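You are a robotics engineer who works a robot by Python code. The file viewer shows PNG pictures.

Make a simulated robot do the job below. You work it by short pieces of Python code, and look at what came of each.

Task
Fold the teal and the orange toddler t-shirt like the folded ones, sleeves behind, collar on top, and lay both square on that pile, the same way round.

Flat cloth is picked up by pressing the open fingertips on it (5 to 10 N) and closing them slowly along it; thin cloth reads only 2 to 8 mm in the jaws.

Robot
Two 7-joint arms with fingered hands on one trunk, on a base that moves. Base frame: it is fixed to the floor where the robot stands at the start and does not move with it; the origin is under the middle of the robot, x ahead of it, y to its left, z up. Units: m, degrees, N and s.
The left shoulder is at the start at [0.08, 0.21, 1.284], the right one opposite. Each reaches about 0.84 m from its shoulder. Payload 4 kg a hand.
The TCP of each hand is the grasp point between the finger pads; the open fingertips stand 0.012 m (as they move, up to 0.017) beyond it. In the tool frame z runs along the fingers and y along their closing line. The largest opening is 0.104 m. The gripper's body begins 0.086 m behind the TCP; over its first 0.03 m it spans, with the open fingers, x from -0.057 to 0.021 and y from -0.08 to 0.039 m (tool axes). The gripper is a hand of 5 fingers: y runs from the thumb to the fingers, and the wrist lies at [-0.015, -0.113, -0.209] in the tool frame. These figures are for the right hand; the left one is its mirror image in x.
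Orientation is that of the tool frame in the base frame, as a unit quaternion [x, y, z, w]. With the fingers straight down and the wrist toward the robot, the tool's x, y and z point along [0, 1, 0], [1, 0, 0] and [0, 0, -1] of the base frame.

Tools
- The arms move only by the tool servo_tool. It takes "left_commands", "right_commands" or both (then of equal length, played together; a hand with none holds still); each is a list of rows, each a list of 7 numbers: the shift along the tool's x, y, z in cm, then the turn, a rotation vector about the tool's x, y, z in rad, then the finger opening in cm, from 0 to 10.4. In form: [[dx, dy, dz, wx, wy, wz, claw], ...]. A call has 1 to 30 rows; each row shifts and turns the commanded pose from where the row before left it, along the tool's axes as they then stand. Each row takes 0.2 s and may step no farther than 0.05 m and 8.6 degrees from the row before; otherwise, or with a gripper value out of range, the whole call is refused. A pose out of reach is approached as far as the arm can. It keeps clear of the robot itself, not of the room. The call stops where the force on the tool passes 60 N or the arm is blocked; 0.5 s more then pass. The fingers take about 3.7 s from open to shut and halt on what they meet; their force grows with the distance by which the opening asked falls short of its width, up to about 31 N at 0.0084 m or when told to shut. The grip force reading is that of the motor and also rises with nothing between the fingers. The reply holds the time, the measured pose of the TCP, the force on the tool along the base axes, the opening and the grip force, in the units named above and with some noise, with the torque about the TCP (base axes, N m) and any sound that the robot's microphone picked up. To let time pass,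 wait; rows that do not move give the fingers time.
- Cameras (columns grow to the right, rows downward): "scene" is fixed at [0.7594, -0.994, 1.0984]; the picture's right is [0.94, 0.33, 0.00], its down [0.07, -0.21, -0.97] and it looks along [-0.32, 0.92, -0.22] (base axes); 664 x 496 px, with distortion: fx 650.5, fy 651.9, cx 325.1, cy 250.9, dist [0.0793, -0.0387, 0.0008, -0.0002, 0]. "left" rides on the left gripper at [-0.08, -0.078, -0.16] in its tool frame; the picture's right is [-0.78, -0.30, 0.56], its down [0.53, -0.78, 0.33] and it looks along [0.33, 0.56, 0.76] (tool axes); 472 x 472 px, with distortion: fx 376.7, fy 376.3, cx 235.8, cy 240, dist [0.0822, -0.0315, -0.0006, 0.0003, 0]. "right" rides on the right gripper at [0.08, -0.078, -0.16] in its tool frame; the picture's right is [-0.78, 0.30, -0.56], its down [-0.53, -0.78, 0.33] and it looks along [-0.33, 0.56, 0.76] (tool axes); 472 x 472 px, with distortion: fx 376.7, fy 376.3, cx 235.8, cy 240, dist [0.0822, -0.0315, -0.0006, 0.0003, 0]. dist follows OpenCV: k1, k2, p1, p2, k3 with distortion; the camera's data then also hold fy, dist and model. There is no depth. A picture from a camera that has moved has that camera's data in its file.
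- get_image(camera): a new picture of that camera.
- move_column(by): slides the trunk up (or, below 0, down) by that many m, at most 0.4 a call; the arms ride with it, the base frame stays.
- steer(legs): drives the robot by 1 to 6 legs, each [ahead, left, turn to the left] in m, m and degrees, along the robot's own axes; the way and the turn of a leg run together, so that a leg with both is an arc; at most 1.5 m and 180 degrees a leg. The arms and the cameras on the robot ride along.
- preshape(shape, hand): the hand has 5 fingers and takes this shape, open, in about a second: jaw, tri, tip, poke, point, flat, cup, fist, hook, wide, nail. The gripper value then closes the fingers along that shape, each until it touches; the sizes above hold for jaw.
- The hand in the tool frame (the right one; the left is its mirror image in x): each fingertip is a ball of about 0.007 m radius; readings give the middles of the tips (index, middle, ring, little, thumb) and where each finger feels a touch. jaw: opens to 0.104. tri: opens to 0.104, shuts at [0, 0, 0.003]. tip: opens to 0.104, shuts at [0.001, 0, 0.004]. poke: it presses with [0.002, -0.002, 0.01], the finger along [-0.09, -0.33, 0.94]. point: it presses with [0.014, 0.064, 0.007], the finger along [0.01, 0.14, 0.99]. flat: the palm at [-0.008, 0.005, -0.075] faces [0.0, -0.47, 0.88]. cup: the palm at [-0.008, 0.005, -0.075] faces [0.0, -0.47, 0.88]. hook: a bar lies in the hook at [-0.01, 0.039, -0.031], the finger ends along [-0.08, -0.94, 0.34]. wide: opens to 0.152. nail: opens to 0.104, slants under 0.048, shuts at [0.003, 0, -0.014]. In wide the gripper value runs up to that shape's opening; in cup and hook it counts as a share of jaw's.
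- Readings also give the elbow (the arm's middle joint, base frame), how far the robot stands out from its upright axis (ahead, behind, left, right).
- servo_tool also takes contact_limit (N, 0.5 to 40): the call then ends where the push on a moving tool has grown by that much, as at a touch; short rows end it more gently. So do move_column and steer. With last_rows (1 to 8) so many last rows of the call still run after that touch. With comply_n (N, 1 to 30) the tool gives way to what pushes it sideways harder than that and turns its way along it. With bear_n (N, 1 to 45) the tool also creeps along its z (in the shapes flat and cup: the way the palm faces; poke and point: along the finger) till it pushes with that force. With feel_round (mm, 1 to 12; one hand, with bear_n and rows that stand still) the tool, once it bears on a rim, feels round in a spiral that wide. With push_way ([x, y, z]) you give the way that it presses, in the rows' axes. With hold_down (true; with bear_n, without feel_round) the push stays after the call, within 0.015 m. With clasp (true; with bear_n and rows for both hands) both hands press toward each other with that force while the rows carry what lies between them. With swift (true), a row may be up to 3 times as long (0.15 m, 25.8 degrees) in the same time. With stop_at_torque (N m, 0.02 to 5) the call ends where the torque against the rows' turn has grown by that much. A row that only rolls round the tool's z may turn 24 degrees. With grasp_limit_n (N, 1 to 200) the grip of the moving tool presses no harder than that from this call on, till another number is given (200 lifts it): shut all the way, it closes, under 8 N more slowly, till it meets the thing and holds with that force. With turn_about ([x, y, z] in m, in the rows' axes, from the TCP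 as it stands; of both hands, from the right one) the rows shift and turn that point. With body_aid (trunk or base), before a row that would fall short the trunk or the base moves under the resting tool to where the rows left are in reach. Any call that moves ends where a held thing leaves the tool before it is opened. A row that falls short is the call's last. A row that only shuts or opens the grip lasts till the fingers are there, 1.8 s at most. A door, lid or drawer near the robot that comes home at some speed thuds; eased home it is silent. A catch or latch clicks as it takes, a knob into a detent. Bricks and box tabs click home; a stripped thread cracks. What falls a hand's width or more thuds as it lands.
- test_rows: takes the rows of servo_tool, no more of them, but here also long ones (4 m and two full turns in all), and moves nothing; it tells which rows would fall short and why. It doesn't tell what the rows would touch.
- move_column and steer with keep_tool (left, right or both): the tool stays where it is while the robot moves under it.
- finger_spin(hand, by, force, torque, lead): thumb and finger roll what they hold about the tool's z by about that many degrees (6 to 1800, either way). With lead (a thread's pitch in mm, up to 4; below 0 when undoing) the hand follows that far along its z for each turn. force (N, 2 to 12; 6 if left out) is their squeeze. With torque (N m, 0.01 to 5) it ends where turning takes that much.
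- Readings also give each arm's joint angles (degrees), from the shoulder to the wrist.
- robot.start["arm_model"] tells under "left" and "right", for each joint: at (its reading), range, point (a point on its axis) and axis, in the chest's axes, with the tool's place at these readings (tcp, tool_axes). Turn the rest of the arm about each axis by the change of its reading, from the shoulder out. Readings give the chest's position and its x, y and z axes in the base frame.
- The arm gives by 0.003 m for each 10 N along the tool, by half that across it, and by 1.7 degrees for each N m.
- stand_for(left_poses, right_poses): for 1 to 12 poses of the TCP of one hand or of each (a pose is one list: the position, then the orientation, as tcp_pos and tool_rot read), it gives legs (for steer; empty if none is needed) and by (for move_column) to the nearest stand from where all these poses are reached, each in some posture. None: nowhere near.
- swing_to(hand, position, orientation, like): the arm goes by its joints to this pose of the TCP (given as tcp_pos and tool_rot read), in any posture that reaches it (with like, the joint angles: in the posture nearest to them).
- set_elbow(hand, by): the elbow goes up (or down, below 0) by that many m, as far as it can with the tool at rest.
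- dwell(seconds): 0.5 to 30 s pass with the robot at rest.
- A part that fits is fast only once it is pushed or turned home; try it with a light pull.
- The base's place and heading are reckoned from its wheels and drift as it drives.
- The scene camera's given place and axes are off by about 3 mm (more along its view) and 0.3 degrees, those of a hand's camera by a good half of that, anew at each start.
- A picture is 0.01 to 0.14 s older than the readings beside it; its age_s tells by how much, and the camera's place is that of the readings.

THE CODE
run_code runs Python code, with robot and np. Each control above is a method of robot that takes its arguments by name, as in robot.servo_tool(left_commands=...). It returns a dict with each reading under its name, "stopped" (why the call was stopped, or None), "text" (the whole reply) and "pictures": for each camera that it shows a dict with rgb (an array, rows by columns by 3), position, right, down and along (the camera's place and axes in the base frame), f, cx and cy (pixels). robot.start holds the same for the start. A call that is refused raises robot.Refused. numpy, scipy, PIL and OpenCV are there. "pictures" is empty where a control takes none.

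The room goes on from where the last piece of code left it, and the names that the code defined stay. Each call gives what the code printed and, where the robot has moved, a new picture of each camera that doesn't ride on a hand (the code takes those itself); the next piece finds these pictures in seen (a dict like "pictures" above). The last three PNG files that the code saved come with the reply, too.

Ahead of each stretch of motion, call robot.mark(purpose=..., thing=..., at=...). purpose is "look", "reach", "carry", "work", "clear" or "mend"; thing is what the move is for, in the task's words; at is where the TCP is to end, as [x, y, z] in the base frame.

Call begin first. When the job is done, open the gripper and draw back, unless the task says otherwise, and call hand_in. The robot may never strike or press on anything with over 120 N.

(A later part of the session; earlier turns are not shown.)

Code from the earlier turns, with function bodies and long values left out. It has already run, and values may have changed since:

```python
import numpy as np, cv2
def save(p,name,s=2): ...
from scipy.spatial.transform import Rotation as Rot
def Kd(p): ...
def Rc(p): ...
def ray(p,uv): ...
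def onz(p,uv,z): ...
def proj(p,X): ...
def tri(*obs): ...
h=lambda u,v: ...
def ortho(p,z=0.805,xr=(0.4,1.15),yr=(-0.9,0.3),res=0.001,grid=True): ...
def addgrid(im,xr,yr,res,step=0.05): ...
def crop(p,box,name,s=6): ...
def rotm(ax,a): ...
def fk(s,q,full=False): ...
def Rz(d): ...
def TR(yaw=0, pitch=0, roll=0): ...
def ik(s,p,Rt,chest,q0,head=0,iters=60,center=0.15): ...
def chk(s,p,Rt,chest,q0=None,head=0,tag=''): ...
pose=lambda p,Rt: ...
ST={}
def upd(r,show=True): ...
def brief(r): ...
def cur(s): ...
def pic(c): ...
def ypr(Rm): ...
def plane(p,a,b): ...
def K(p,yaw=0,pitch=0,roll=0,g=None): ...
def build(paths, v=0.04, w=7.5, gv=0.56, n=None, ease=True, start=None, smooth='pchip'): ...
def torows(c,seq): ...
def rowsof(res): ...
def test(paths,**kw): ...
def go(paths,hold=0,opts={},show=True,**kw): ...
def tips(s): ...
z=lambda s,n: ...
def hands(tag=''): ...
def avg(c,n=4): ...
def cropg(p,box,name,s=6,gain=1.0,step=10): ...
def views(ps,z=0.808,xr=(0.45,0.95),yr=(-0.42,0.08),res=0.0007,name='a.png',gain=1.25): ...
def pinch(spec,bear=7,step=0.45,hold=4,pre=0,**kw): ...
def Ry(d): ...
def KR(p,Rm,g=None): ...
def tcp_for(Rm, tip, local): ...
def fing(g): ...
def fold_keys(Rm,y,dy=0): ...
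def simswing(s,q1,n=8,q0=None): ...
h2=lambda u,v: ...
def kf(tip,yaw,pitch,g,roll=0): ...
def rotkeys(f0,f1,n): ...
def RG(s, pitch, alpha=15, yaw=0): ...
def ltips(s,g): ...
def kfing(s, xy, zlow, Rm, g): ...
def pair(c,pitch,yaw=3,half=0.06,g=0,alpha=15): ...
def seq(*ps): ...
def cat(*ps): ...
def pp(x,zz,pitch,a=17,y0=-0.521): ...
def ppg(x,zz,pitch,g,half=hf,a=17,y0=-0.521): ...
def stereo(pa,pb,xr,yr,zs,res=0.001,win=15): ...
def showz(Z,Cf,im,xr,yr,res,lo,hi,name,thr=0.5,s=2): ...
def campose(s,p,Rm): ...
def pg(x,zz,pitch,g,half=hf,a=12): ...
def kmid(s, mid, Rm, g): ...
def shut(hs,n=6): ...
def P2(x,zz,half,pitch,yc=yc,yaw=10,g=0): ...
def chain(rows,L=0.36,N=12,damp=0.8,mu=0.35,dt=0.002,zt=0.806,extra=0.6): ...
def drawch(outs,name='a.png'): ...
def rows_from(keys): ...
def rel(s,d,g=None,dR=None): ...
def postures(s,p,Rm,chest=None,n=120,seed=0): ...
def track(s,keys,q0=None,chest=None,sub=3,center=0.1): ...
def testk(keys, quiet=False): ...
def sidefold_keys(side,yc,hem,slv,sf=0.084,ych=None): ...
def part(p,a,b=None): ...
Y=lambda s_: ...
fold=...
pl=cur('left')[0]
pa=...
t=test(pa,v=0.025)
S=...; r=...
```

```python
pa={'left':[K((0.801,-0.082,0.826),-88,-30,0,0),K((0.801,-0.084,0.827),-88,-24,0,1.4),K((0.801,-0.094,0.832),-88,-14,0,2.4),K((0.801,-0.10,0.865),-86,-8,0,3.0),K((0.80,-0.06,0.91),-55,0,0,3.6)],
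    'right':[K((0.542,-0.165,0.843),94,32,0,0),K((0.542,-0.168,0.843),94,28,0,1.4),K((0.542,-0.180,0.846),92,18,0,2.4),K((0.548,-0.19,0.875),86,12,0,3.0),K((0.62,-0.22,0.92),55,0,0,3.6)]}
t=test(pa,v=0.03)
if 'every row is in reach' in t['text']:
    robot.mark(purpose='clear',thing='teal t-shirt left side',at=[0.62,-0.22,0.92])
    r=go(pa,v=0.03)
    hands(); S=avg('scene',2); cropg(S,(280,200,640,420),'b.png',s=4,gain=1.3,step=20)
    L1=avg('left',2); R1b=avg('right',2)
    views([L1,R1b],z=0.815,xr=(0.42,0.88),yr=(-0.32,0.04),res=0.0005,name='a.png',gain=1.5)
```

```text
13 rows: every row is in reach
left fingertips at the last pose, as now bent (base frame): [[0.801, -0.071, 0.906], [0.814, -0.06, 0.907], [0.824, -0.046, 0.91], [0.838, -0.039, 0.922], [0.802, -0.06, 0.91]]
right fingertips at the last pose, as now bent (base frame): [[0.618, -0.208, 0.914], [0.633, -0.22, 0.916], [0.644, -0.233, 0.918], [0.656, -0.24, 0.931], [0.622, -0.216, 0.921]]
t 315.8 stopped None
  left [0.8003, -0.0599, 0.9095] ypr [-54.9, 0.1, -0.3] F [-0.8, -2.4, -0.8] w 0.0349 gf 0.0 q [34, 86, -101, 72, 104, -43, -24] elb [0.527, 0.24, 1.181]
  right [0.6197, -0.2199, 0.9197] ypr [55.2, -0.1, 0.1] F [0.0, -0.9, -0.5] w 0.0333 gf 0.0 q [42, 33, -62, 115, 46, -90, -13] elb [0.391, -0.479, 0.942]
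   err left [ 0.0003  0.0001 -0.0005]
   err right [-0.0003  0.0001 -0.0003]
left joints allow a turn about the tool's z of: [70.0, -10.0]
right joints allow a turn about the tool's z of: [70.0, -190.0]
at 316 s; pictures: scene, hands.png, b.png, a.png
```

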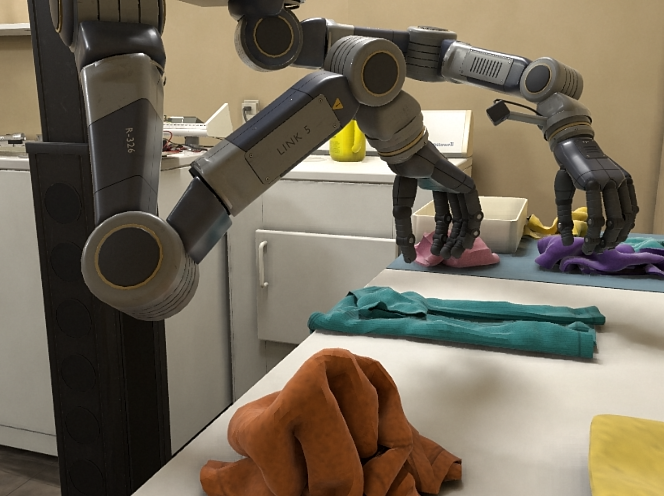

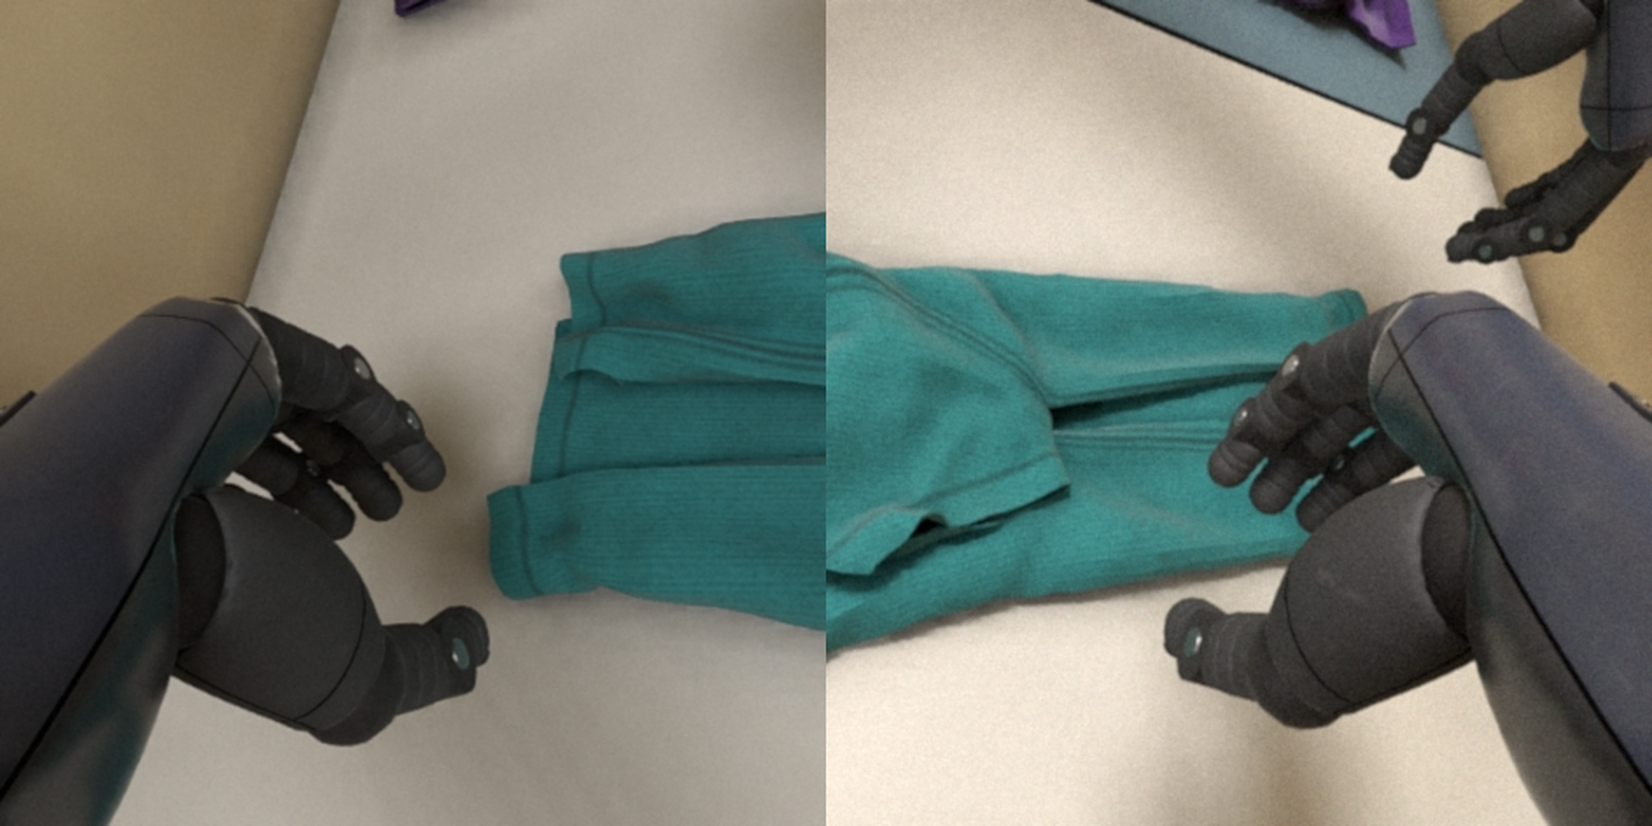

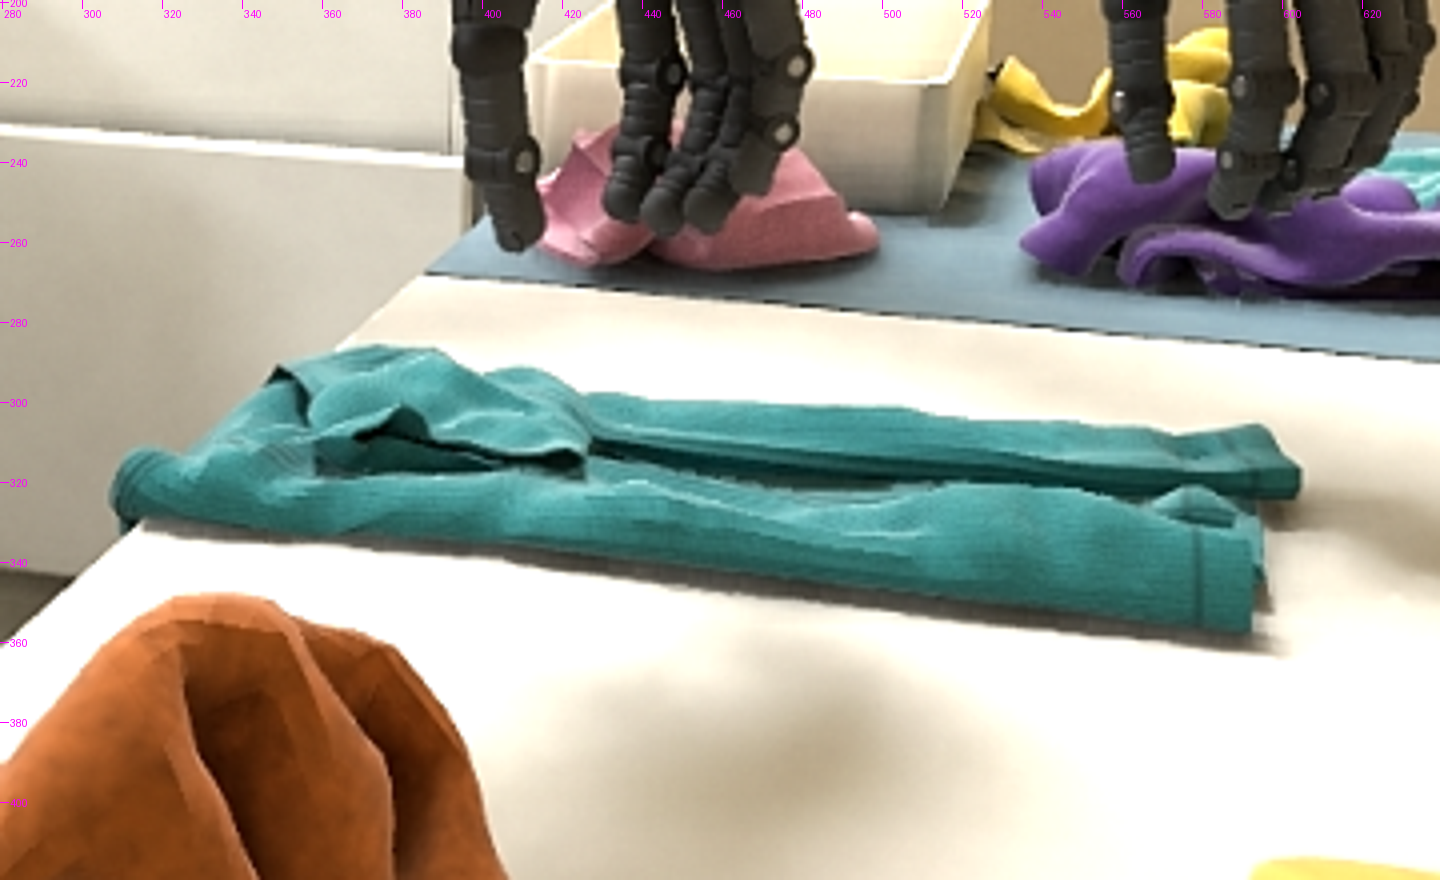

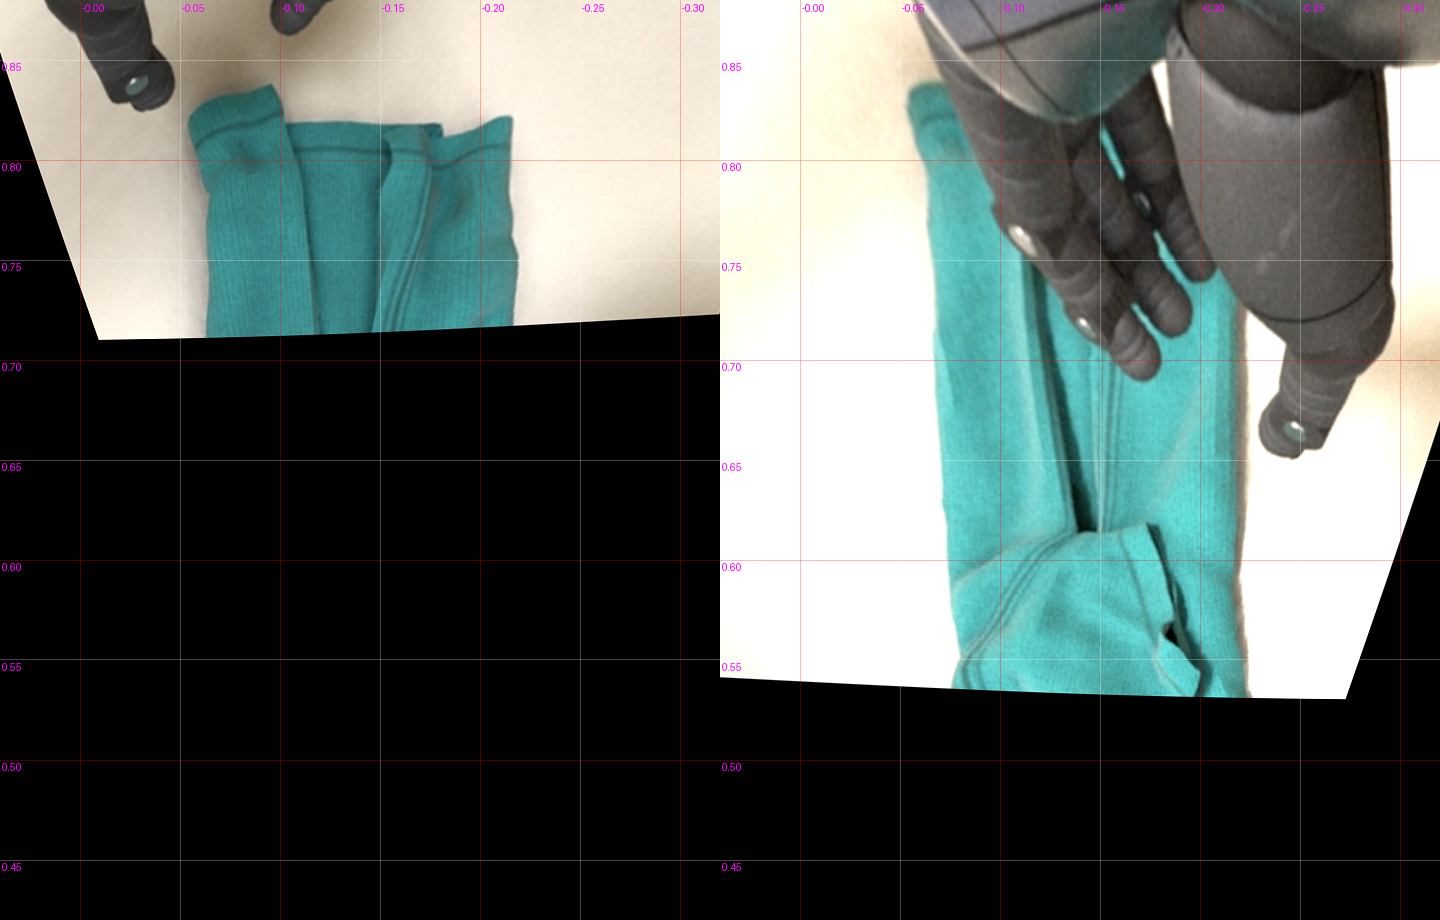

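```python
def HP(xl,xr,yl,yr,zz,yaw,pitch,roll,g):
    return {'left':K((xl,yl,zz),-yaw,pitch,-roll,g),'right':K((xr,yr,zz),yaw,pitch,roll,g)}
for yaw,roll in [(20,0),(24,0),(28,0),(32,0),(20,6),(24,6),(16,8),(12,12)]:
    print(yaw,roll,end=' ')
    testk(seq(HP(0.82,0.80,-0.06,-0.22,0.88,35,0,roll,4),HP(0.822,0.818,-0.082,-0.193,0.85,yaw,-3,roll,4),HP(0.822,0.818,-0.082,-0.193,0.815,yaw,-3,roll,4),HP(0.806,0.802,-0.079,-0.197,0.815,yaw,-3,roll,0)))
print(TR(20,0,6)[:,2])
```

```text
20 0 every row is in reach
24 0 every row is in reach
28 0 every row is in reach
32 0 every row is in reach
20 6 every row is in reach
24 6 every row is in reach
16 8 every row is in reach
12 12 every row is in reach
[-0.03575084  0.09822463 -0.9945219 ]
at 316 s; pictures: scene
```

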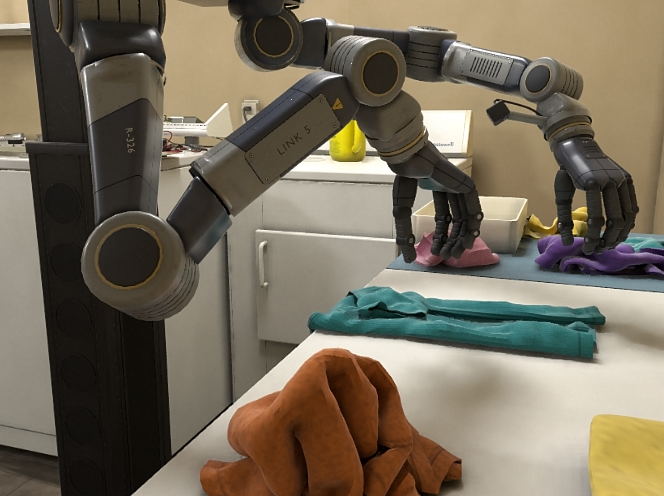

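```python
def kthumb(s,xy,zz,Rm,g):  # thumb's middle over xy, TCP at height zz
    T=ltips(s,g)@Rm.T; return KR((xy[0]-T[4,0],xy[1]-T[4,1],zz),Rm,g)
RL,RR=TR(-26,-3,-4),TR(26,-3,4)
pa={'left':[K((0.815,-0.065,0.895),-42,-2,-2,3.8),kthumb('left',(0.798,-0.074),0.845,RL,3.8),kthumb('left',(0.798,-0.074),0.816,RL,3.8)],
    'right':[K((0.76,-0.225,0.895),38,-2,2,3.8),kthumb('right',(0.793,-0.202),0.845,RR,3.8),kthumb('right',(0.793,-0.202),0.816,RR,3.8)]}
def camgap(paths,**kw):
    res=build(paths,**kw); d=[np.linalg.norm((a[0]+a[1]@[-0.08,-0.078,-0.16])-(b[0]+b[1]@[0.08,-0.078,-0.16])) for a,b in zip(res['left'][1],res['right'][1])]
    print('camera gap',np.round(d,3))
camgap(pa,v=0.035); t=test(pa,v=0.035)
if 'every row is in reach' in t['text']:
    robot.mark(purpose='reach',thing='teal t-shirt hem corners',at=[0.815,-0.137,0.815])
    r=go(pa,v=0.035)
    r=upd(robot.servo_tool(left_commands=z('left',4),right_commands=z('right',4),bear_n=8))
    print(tips('left'),tips('right'))
    hands()
```

```text
camera gap [0.255 0.229 0.2   0.173 0.148 0.102 0.053 0.043 0.043]
9 rows: every row is in reach
left fingertips at the last pose, as now bent (base frame): [[0.841, -0.102, 0.811], [0.848, -0.086, 0.81], [0.856, -0.071, 0.813], [0.866, -0.058, 0.824], [0.799, -0.074, 0.815]]
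right fingertips at the last pose, as now bent (base frame): [[0.836, -0.174, 0.812], [0.844, -0.19, 0.81], [0.851, -0.205, 0.812], [0.86, -0.218, 0.824], [0.794, -0.202, 0.815]]
t 318.1 stopped None
  left [0.8223, -0.0848, 0.8162] ypr [-25.8, -3.2, -3.8] F [0.4, -3.0, -1.1] w 0.0373 gf 0.1 q [21, 84, -120, 64, 84, -28, 30] elb [0.563, 0.179, 1.18]
  right [0.8174, -0.1903, 0.8159] ypr [25.9, -2.9, 3.6] F [0.3, -0.2, 0.6] w 0.0356 gf 0.0 q [14, 47, -53, 64, 35, -61, 8] elb [0.489, -0.43, 0.986]
   err left [0.0007 0.0005 0.0002]
   err right [ 0.0008  0.0004 -0.0001]
left joints allow a turn about the tool's z of: [0.0, 0.0]
right joints allow a turn about the tool's z of: [100.0, -70.0]
t 319.4 stopped None
  left [0.8231, -0.0841, 0.8131] ypr [-25.8, -2.9, -3.6] F [-0.3, -0.5, 8.8] w 0.0386 gf 0.0 q [20, 84, -120, 64, 83, -28, 29] elb [0.563, 0.178, 1.176]
  right [0.8174, -0.1911, 0.8131] ypr [25.9, -2.2, 3.8] F [1.5, -0.4, 7.8] w 0.0369 gf 0.0 q [14, 46, -53, 64, 35, -60, 7] elb [0.487, -0.43, 0.984]
[[ 0.843  -0.1019  0.808 ]
 [ 0.8499 -0.087   0.8081]
 [ 0.858  -0.0705  0.8102]
 [ 0.8679 -0.0567  0.8209]
 [ 0.7989 -0.0725  0.8113]] [[ 0.8378 -0.1744  0.8086]
 [ 0.8447 -0.1898  0.808 ]
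 [ 0.8532 -0.2046  0.8091]
 [ 0.8621 -0.2179  0.8207]
 [ 0.7934 -0.2014  0.811 ]]
at 319 s; pictures: scene, hands.png
```

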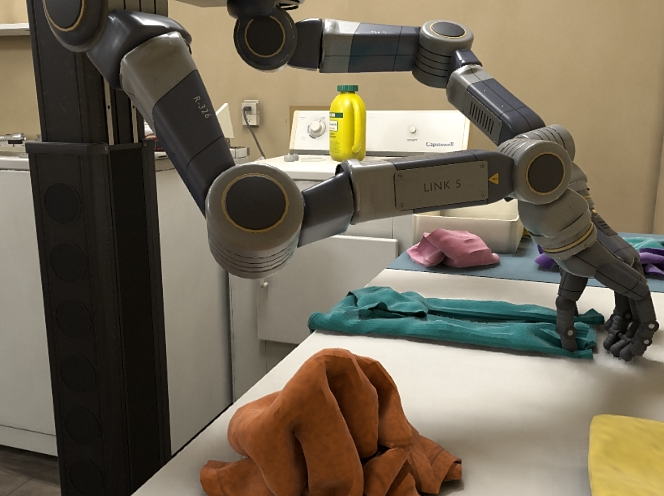

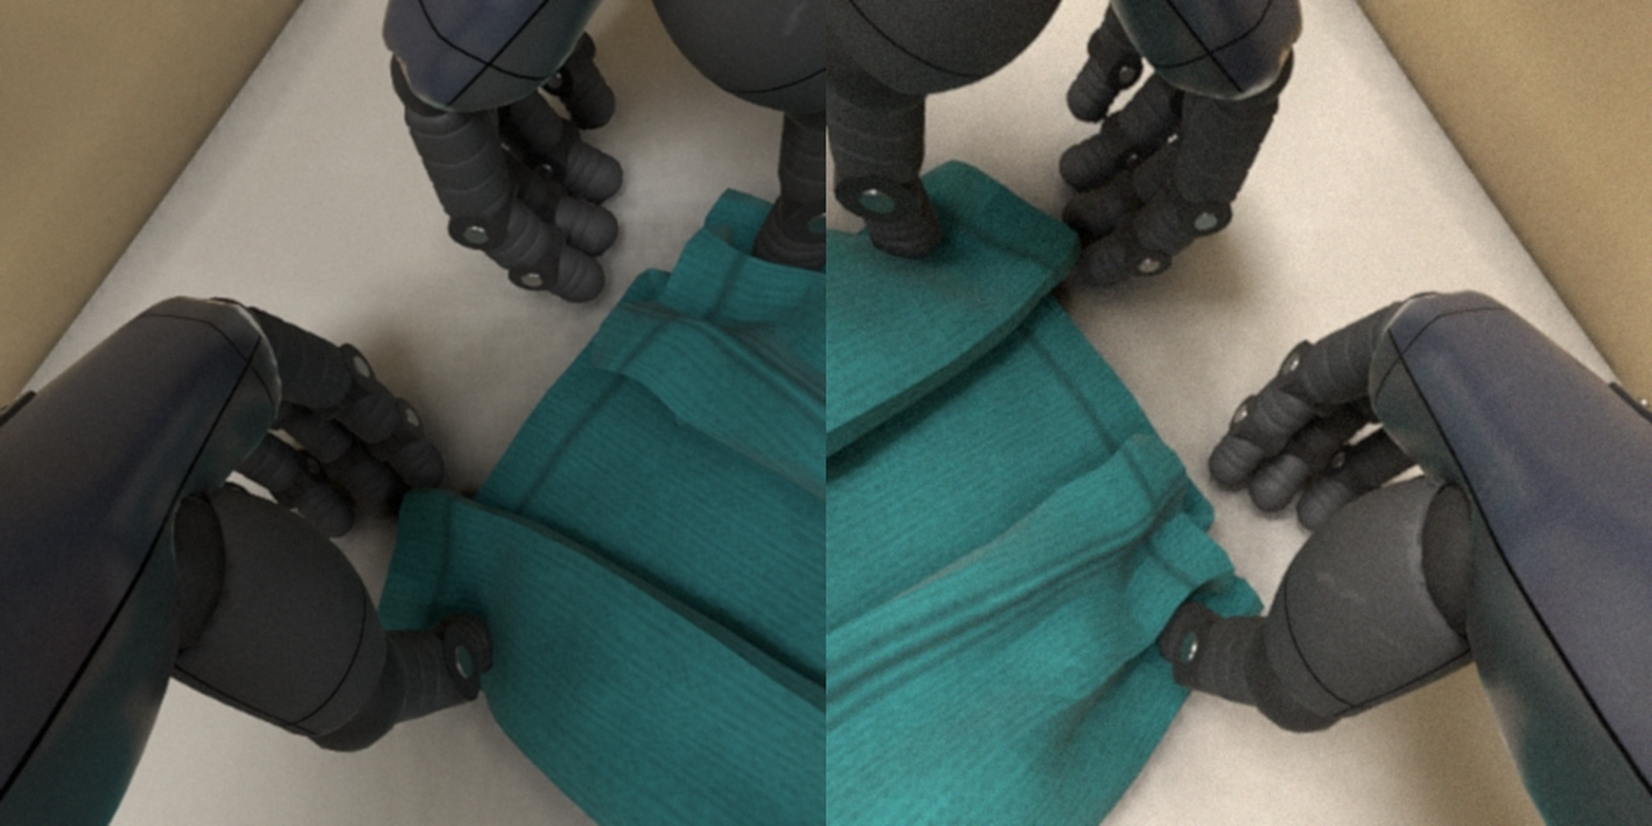

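```python
r=pinch({'left':-1,'right':-1},bear=8,hold=5)
print(tips('left'),tips('right'))
hands()
```

```text
t 322.5 stopped None
  left [0.8073, -0.0786, 0.8129] ypr [-26.0, -2.6, -4.1] F [0.4, -1.0, 6.4] w 0.0047 gf 31.2 q [23, 84, -120, 68, 79, -27, 34] elb [0.558, 0.191, 1.18]
  right [0.8016, -0.1979, 0.8126] ypr [25.8, -2.4, 4.0] F [0.3, -2.0, 7.7] w 0.0064 gf 30.3 q [17, 44, -54, 68, 34, -62, 8] elb [0.474, -0.437, 0.974]
['left_touch: [[-0.0029, 0.0145, 0.0123], -, -, -, -]', 'right_touch: [[0.0021, 0.0155, 0.0117], -, -, -, -]']
[[ 0.8169 -0.0911  0.8077]
 [ 0.8178 -0.0714  0.8096]
 [ 0.823  -0.0559  0.811 ]
 [ 0.8324 -0.0419  0.8214]
 [ 0.8102 -0.0812  0.8143]] [[ 0.8109 -0.1856  0.8093]
 [ 0.8126 -0.2042  0.8089]
 [ 0.8185 -0.2208  0.8101]
 [ 0.8277 -0.2334  0.821 ]
 [ 0.802  -0.1948  0.8147]]
at 322 s; pictures: scene, hands.png
```

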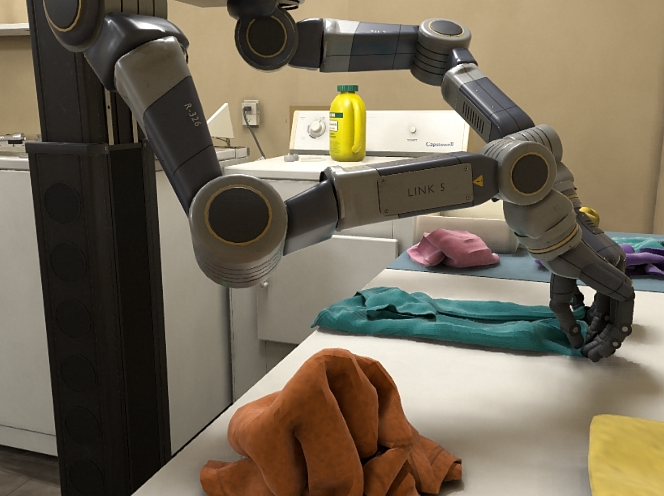

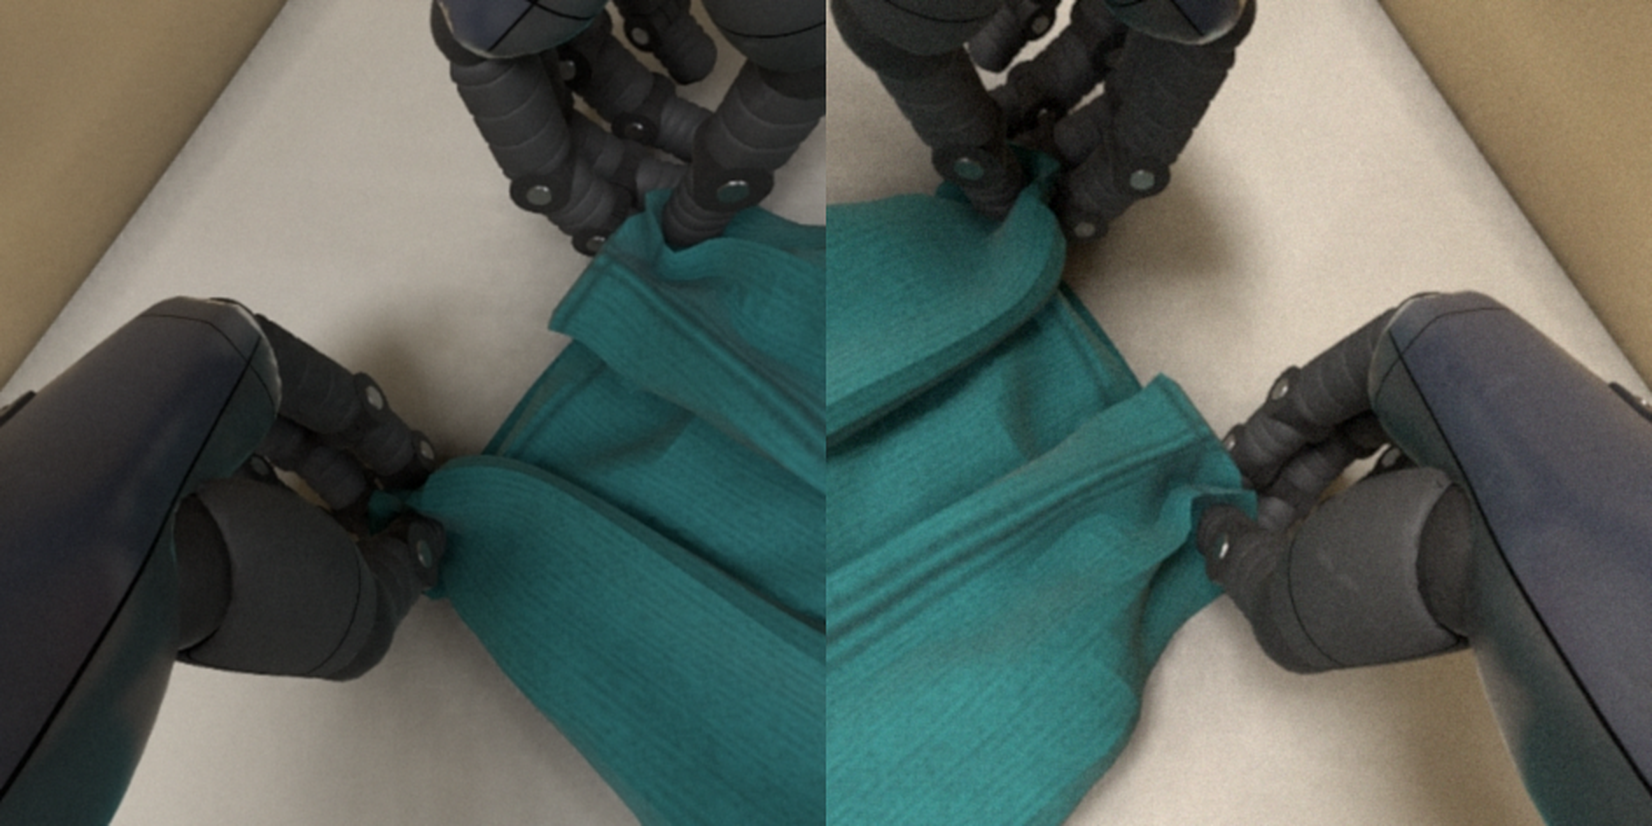

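```python
def H2(x,zz,yc,half,yaw,pitch,roll=0,g=0,dx=0): return HP(x+dx,x-dx,yc+half,yc-half,zz,yaw,pitch,roll,g)
hf=seq(H2(0.795,0.865,-0.139,0.061,25,0,4,dx=0.003),H2(0.735,0.94,-0.142,0.061,24,6,3,dx=0.002),H2(0.645,0.972,-0.147,0.061,22,14,2),H2(0.555,0.94,-0.152,0.061,21,23,1),H2(0.505,0.885,-0.155,0.061,20,30,0),H2(0.485,0.842,-0.156,0.061,20,34,0))
edge=seq(H2(0.485,0.82,-0.156,0.061,20,34,0,5),H2(0.46,0.805,-0.156,0.061,18,60,0,1.4),H2(0.46,0.90,-0.156,0.061,18,50,0,0),H2(0.55,1.05,-0.156,0.061,20,20,0,0))
testk(hf); testk(cat(hf,edge)); camgap(cat(hf,edge))
r=robot.stand_for(left_poses=[list(k[0])+list(Rot.from_matrix(k[1]).as_quat()) for k in (hf['left'][-1:]+edge['left'])],right_poses=[list(k[0])+list(Rot.from_matrix(k[1]).as_quat()) for k in (hf['right'][-1:]+edge['right'])]); print(r['text'])
```

```text
every row is in reach
left hand would fall short: row 10 (row 10: the arm would meet the robot's body; short by 0.093 m and 16.0 degrees; the last pose is in reach with the trunk moved by -0.1 m; with body_aid the robot looks for a place from which the rows are in reach)
camera gap [0.06  0.063 0.066 0.068 0.069 0.07  0.07  0.072 0.074 0.074 0.073 0.075
 0.077 0.077 0.077 0.077 0.077 0.077 0.077 0.077 0.077 0.078 0.08  0.081
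 0.081 0.081 0.081 0.08  0.079 0.078 0.076 0.075 0.072 0.067 0.062 0.059]
legs: [[-0.075, 0.0, 0.0]]
by: 0.0
at 322 s; pictures: scene
```

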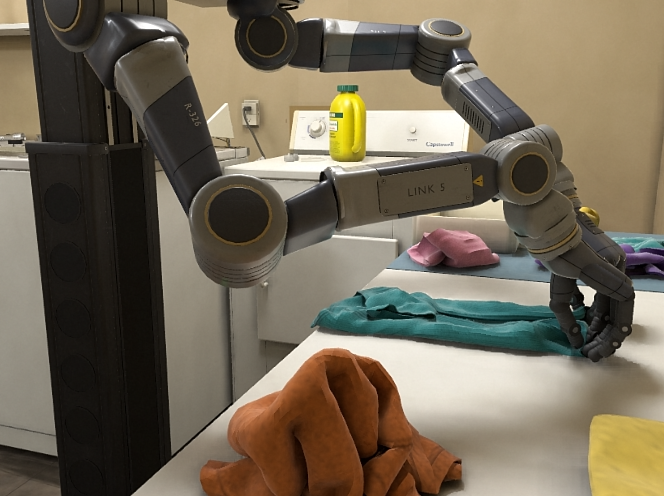

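```python
robot.mark(purpose='work',thing='teal t-shirt: fold the hem up to the shoulders',at=[0.485,-0.156,0.842])
p1=seq(H2(0.797,0.862,-0.139,0.0605,25,0,4,dx=0.003),H2(0.752,0.928,-0.141,0.061,24,6,3,dx=0.002),H2(0.70,0.962,-0.144,0.061,22,12,2))
r=go(p1,v=0.035)
hands('1')
if not r['stopped']:
    r=upd(robot.steer(legs=[[-0.10,0,0]])); print(ST['robot x, y, heading'])
    hands('2')
```

```text
t 324.6 stopped None
  left [0.7, -0.0828, 0.9574] ypr [-22.0, 11.6, -2.0] F [-0.6, -2.4, -2.3] w 0.0046 gf 31.4 q [42, 96, -109, 115, 37, -46, 79] elb [0.497, 0.271, 1.238]
  right [0.7007, -0.2042, 0.9589] ypr [21.9, 11.8, 2.0] F [0.5, -0.2, 0.3] w 0.0021 gf 30.5 q [30, 33, -57, 114, 19, -81, 20] elb [0.415, -0.455, 0.945]
   err left [ 0.      0.0002 -0.0046]
   err right [ 0.0007  0.0008 -0.0031]
left joints allow a turn about the tool's z of: [10.0, -120.0]
right joints allow a turn about the tool's z of: [60.0, -210.0]
t 326.6 stopped None
  left [0.5973, -0.0834, 0.9578] ypr [-22.0, 11.5, -2.0] F [0.5, -0.8, -1.8] w 0.0046 gf 31.3 q [42, 96, -108, 115, 37, -46, 79] elb [0.395, 0.271, 1.239]
  right [0.5974, -0.205, 0.9587] ypr [21.9, 11.7, 2.0] F [0.4, -0.6, 0.2] w 0.0022 gf 30.8 q [30, 33, -57, 114, 19, -81, 20] elb [0.311, -0.455, 0.945]
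[0.104, -0.1521, -0.0]
at 327 s; pictures: scene, hands1.png, hands2.png
```

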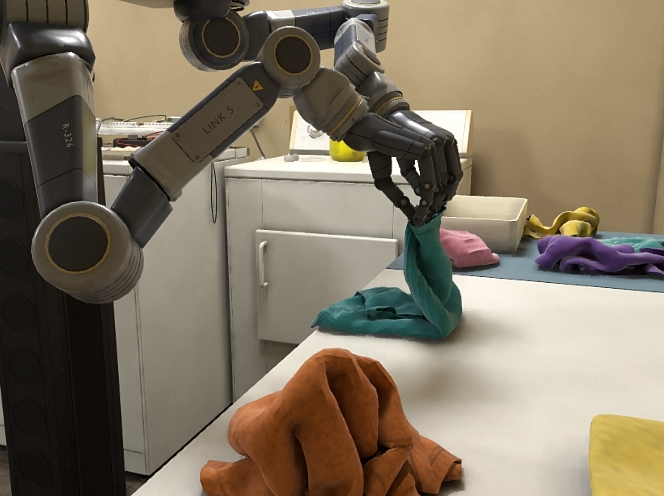

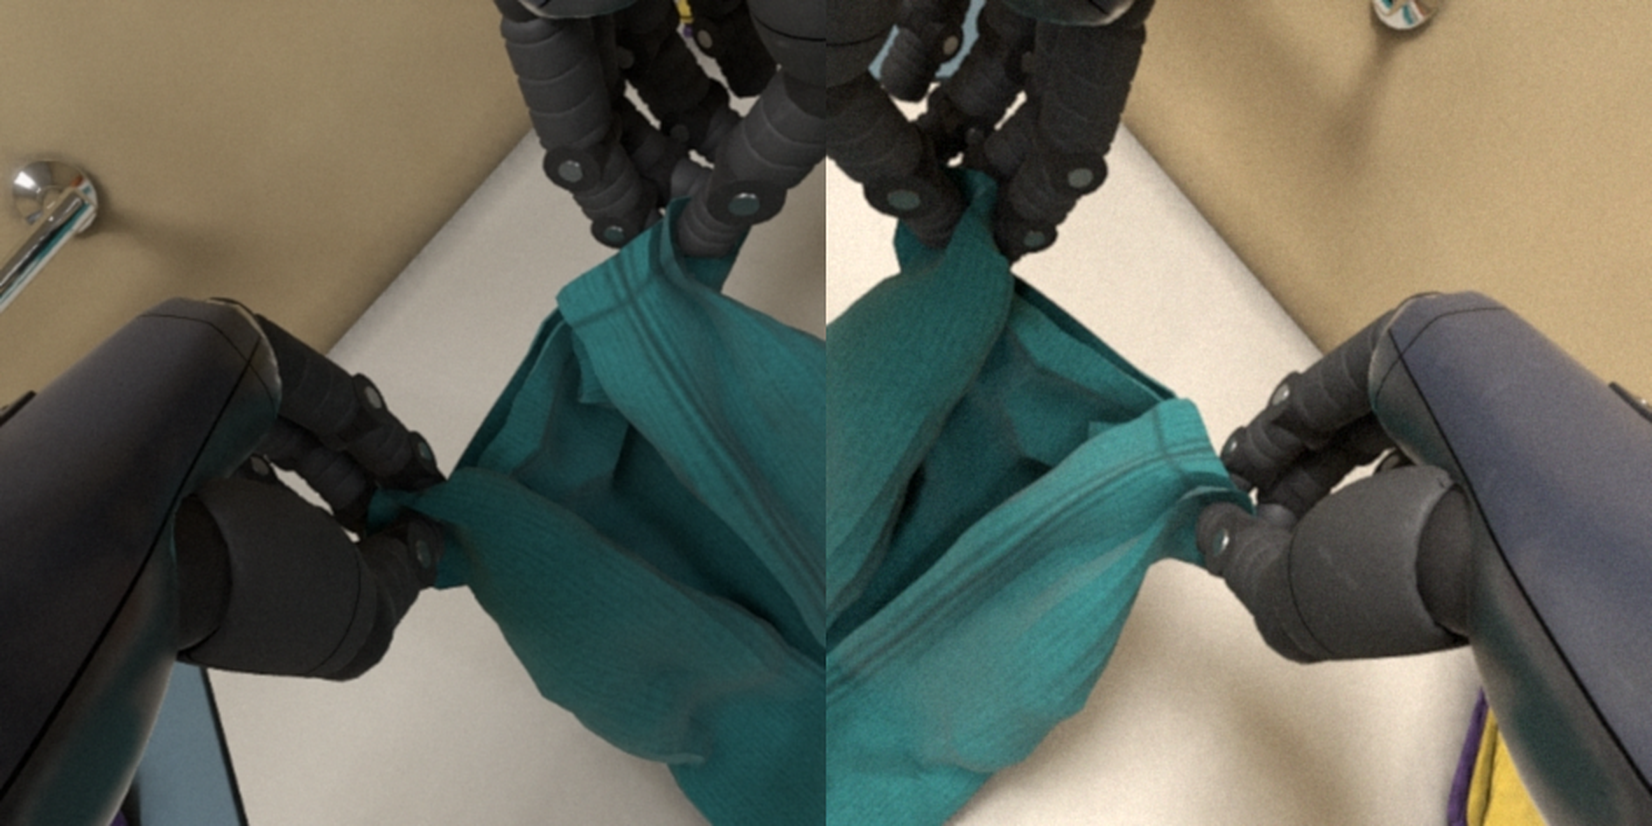

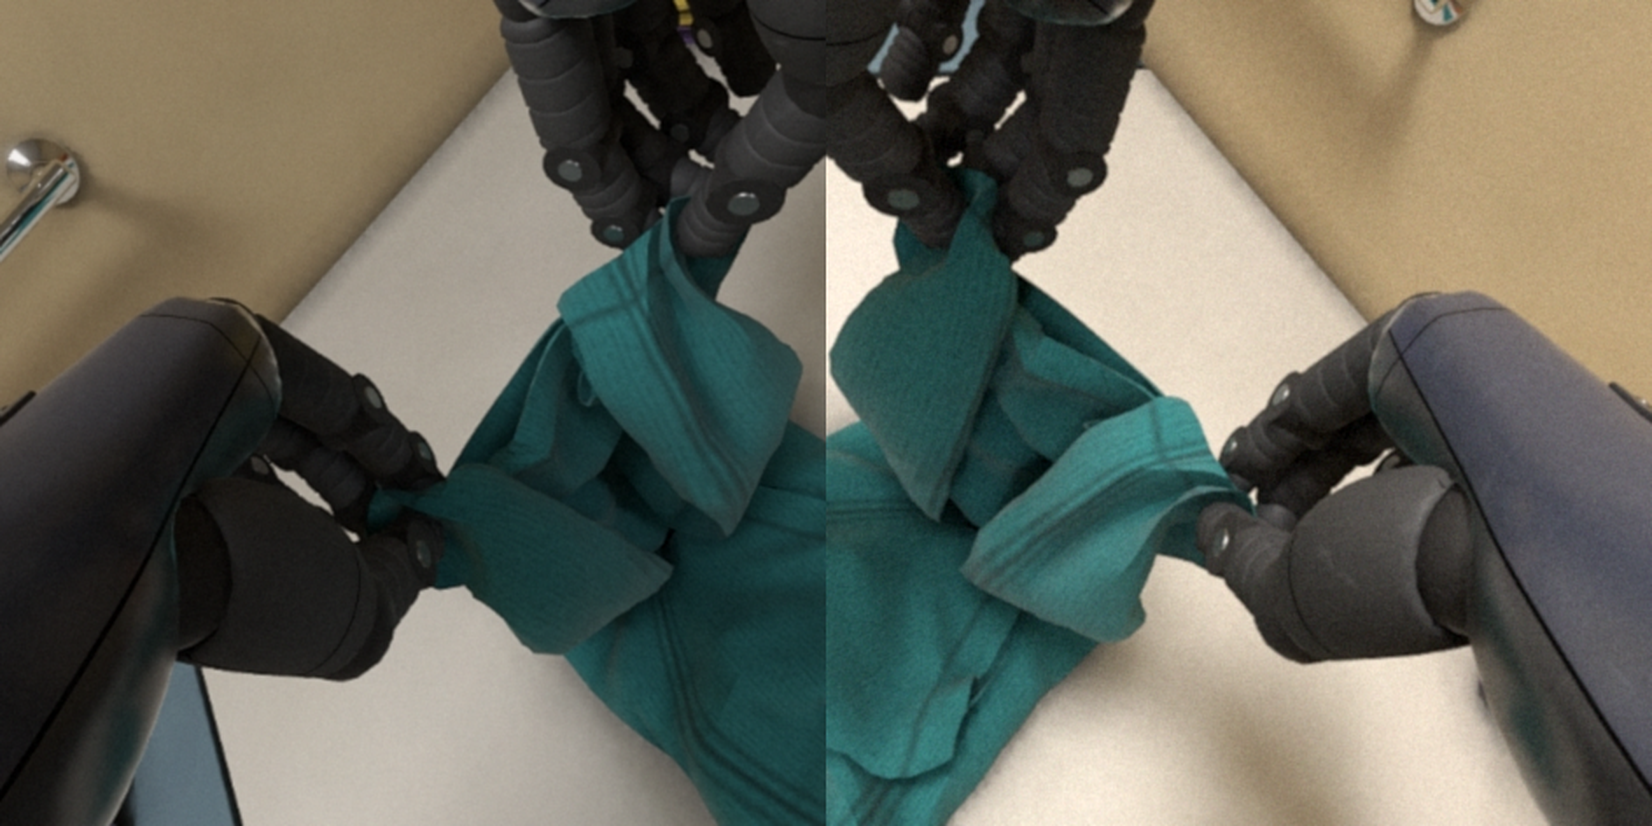

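```python
p2=seq(H2(0.55,0.937,-0.151,0.062,21,22,1),H2(0.505,0.888,-0.154,0.062,20,30,0),H2(0.485,0.845,-0.155,0.062,20,34,0))
t=test(p2,v=0.03); t2=testk(cat(p2,edge))
if 'every row' in t['text']:
    r=go(p2,v=0.03)
    hands(); S=avg('scene',2); cropg(S,(260,220,500,380),'b.png',s=6,gain=1.3,step=20)
    L1=avg('left',2); R1b=avg('right',2)
    views([L1,R1b],z=0.825,xr=(0.40,0.72),yr=(-0.30,-0.02),res=0.0004,name='a.png',gain=1.5)
```

```text
8 rows: every row is in reach
left fingertips at the last pose, as now bent (base frame): [[0.496, -0.104, 0.849], [0.494, -0.085, 0.847], [0.498, -0.068, 0.847], [0.498, -0.053, 0.858], [0.486, -0.094, 0.848]]
right fingertips at the last pose, as now bent (base frame): [[0.498, -0.207, 0.848], [0.494, -0.225, 0.847], [0.496, -0.242, 0.847], [0.497, -0.258, 0.858], [0.484, -0.214, 0.847]]
every row is in reach
t 331.9 stopped None
  left [0.4847, -0.0933, 0.8453] ypr [-19.9, 34.0, 0.0] F [1.7, -1.5, 0.1] w 0.0045 gf 31.0 q [7, -36, -19, 118, 26, -16, -39] elb [-0.005, 0.041, 0.97]
  right [0.4841, -0.2172, 0.8454] ypr [20.1, 33.8, 0.1] F [0.4, 0.1, 0.0] w 0.0022 gf 30.7 q [6, -36, -18, 118, 29, -17, -42] elb [-0.006, -0.346, 0.969]
   err left [-0.0003 -0.0003  0.0003]
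   err right [-0.0009 -0.0002  0.0004]
left joints allow a turn about the tool's z of: [130.0, -10.0]
right joints allow a turn about the tool's z of: [10.0, -130.0]
at 332 s; pictures: scene, hands.png, b.png, a.png
```

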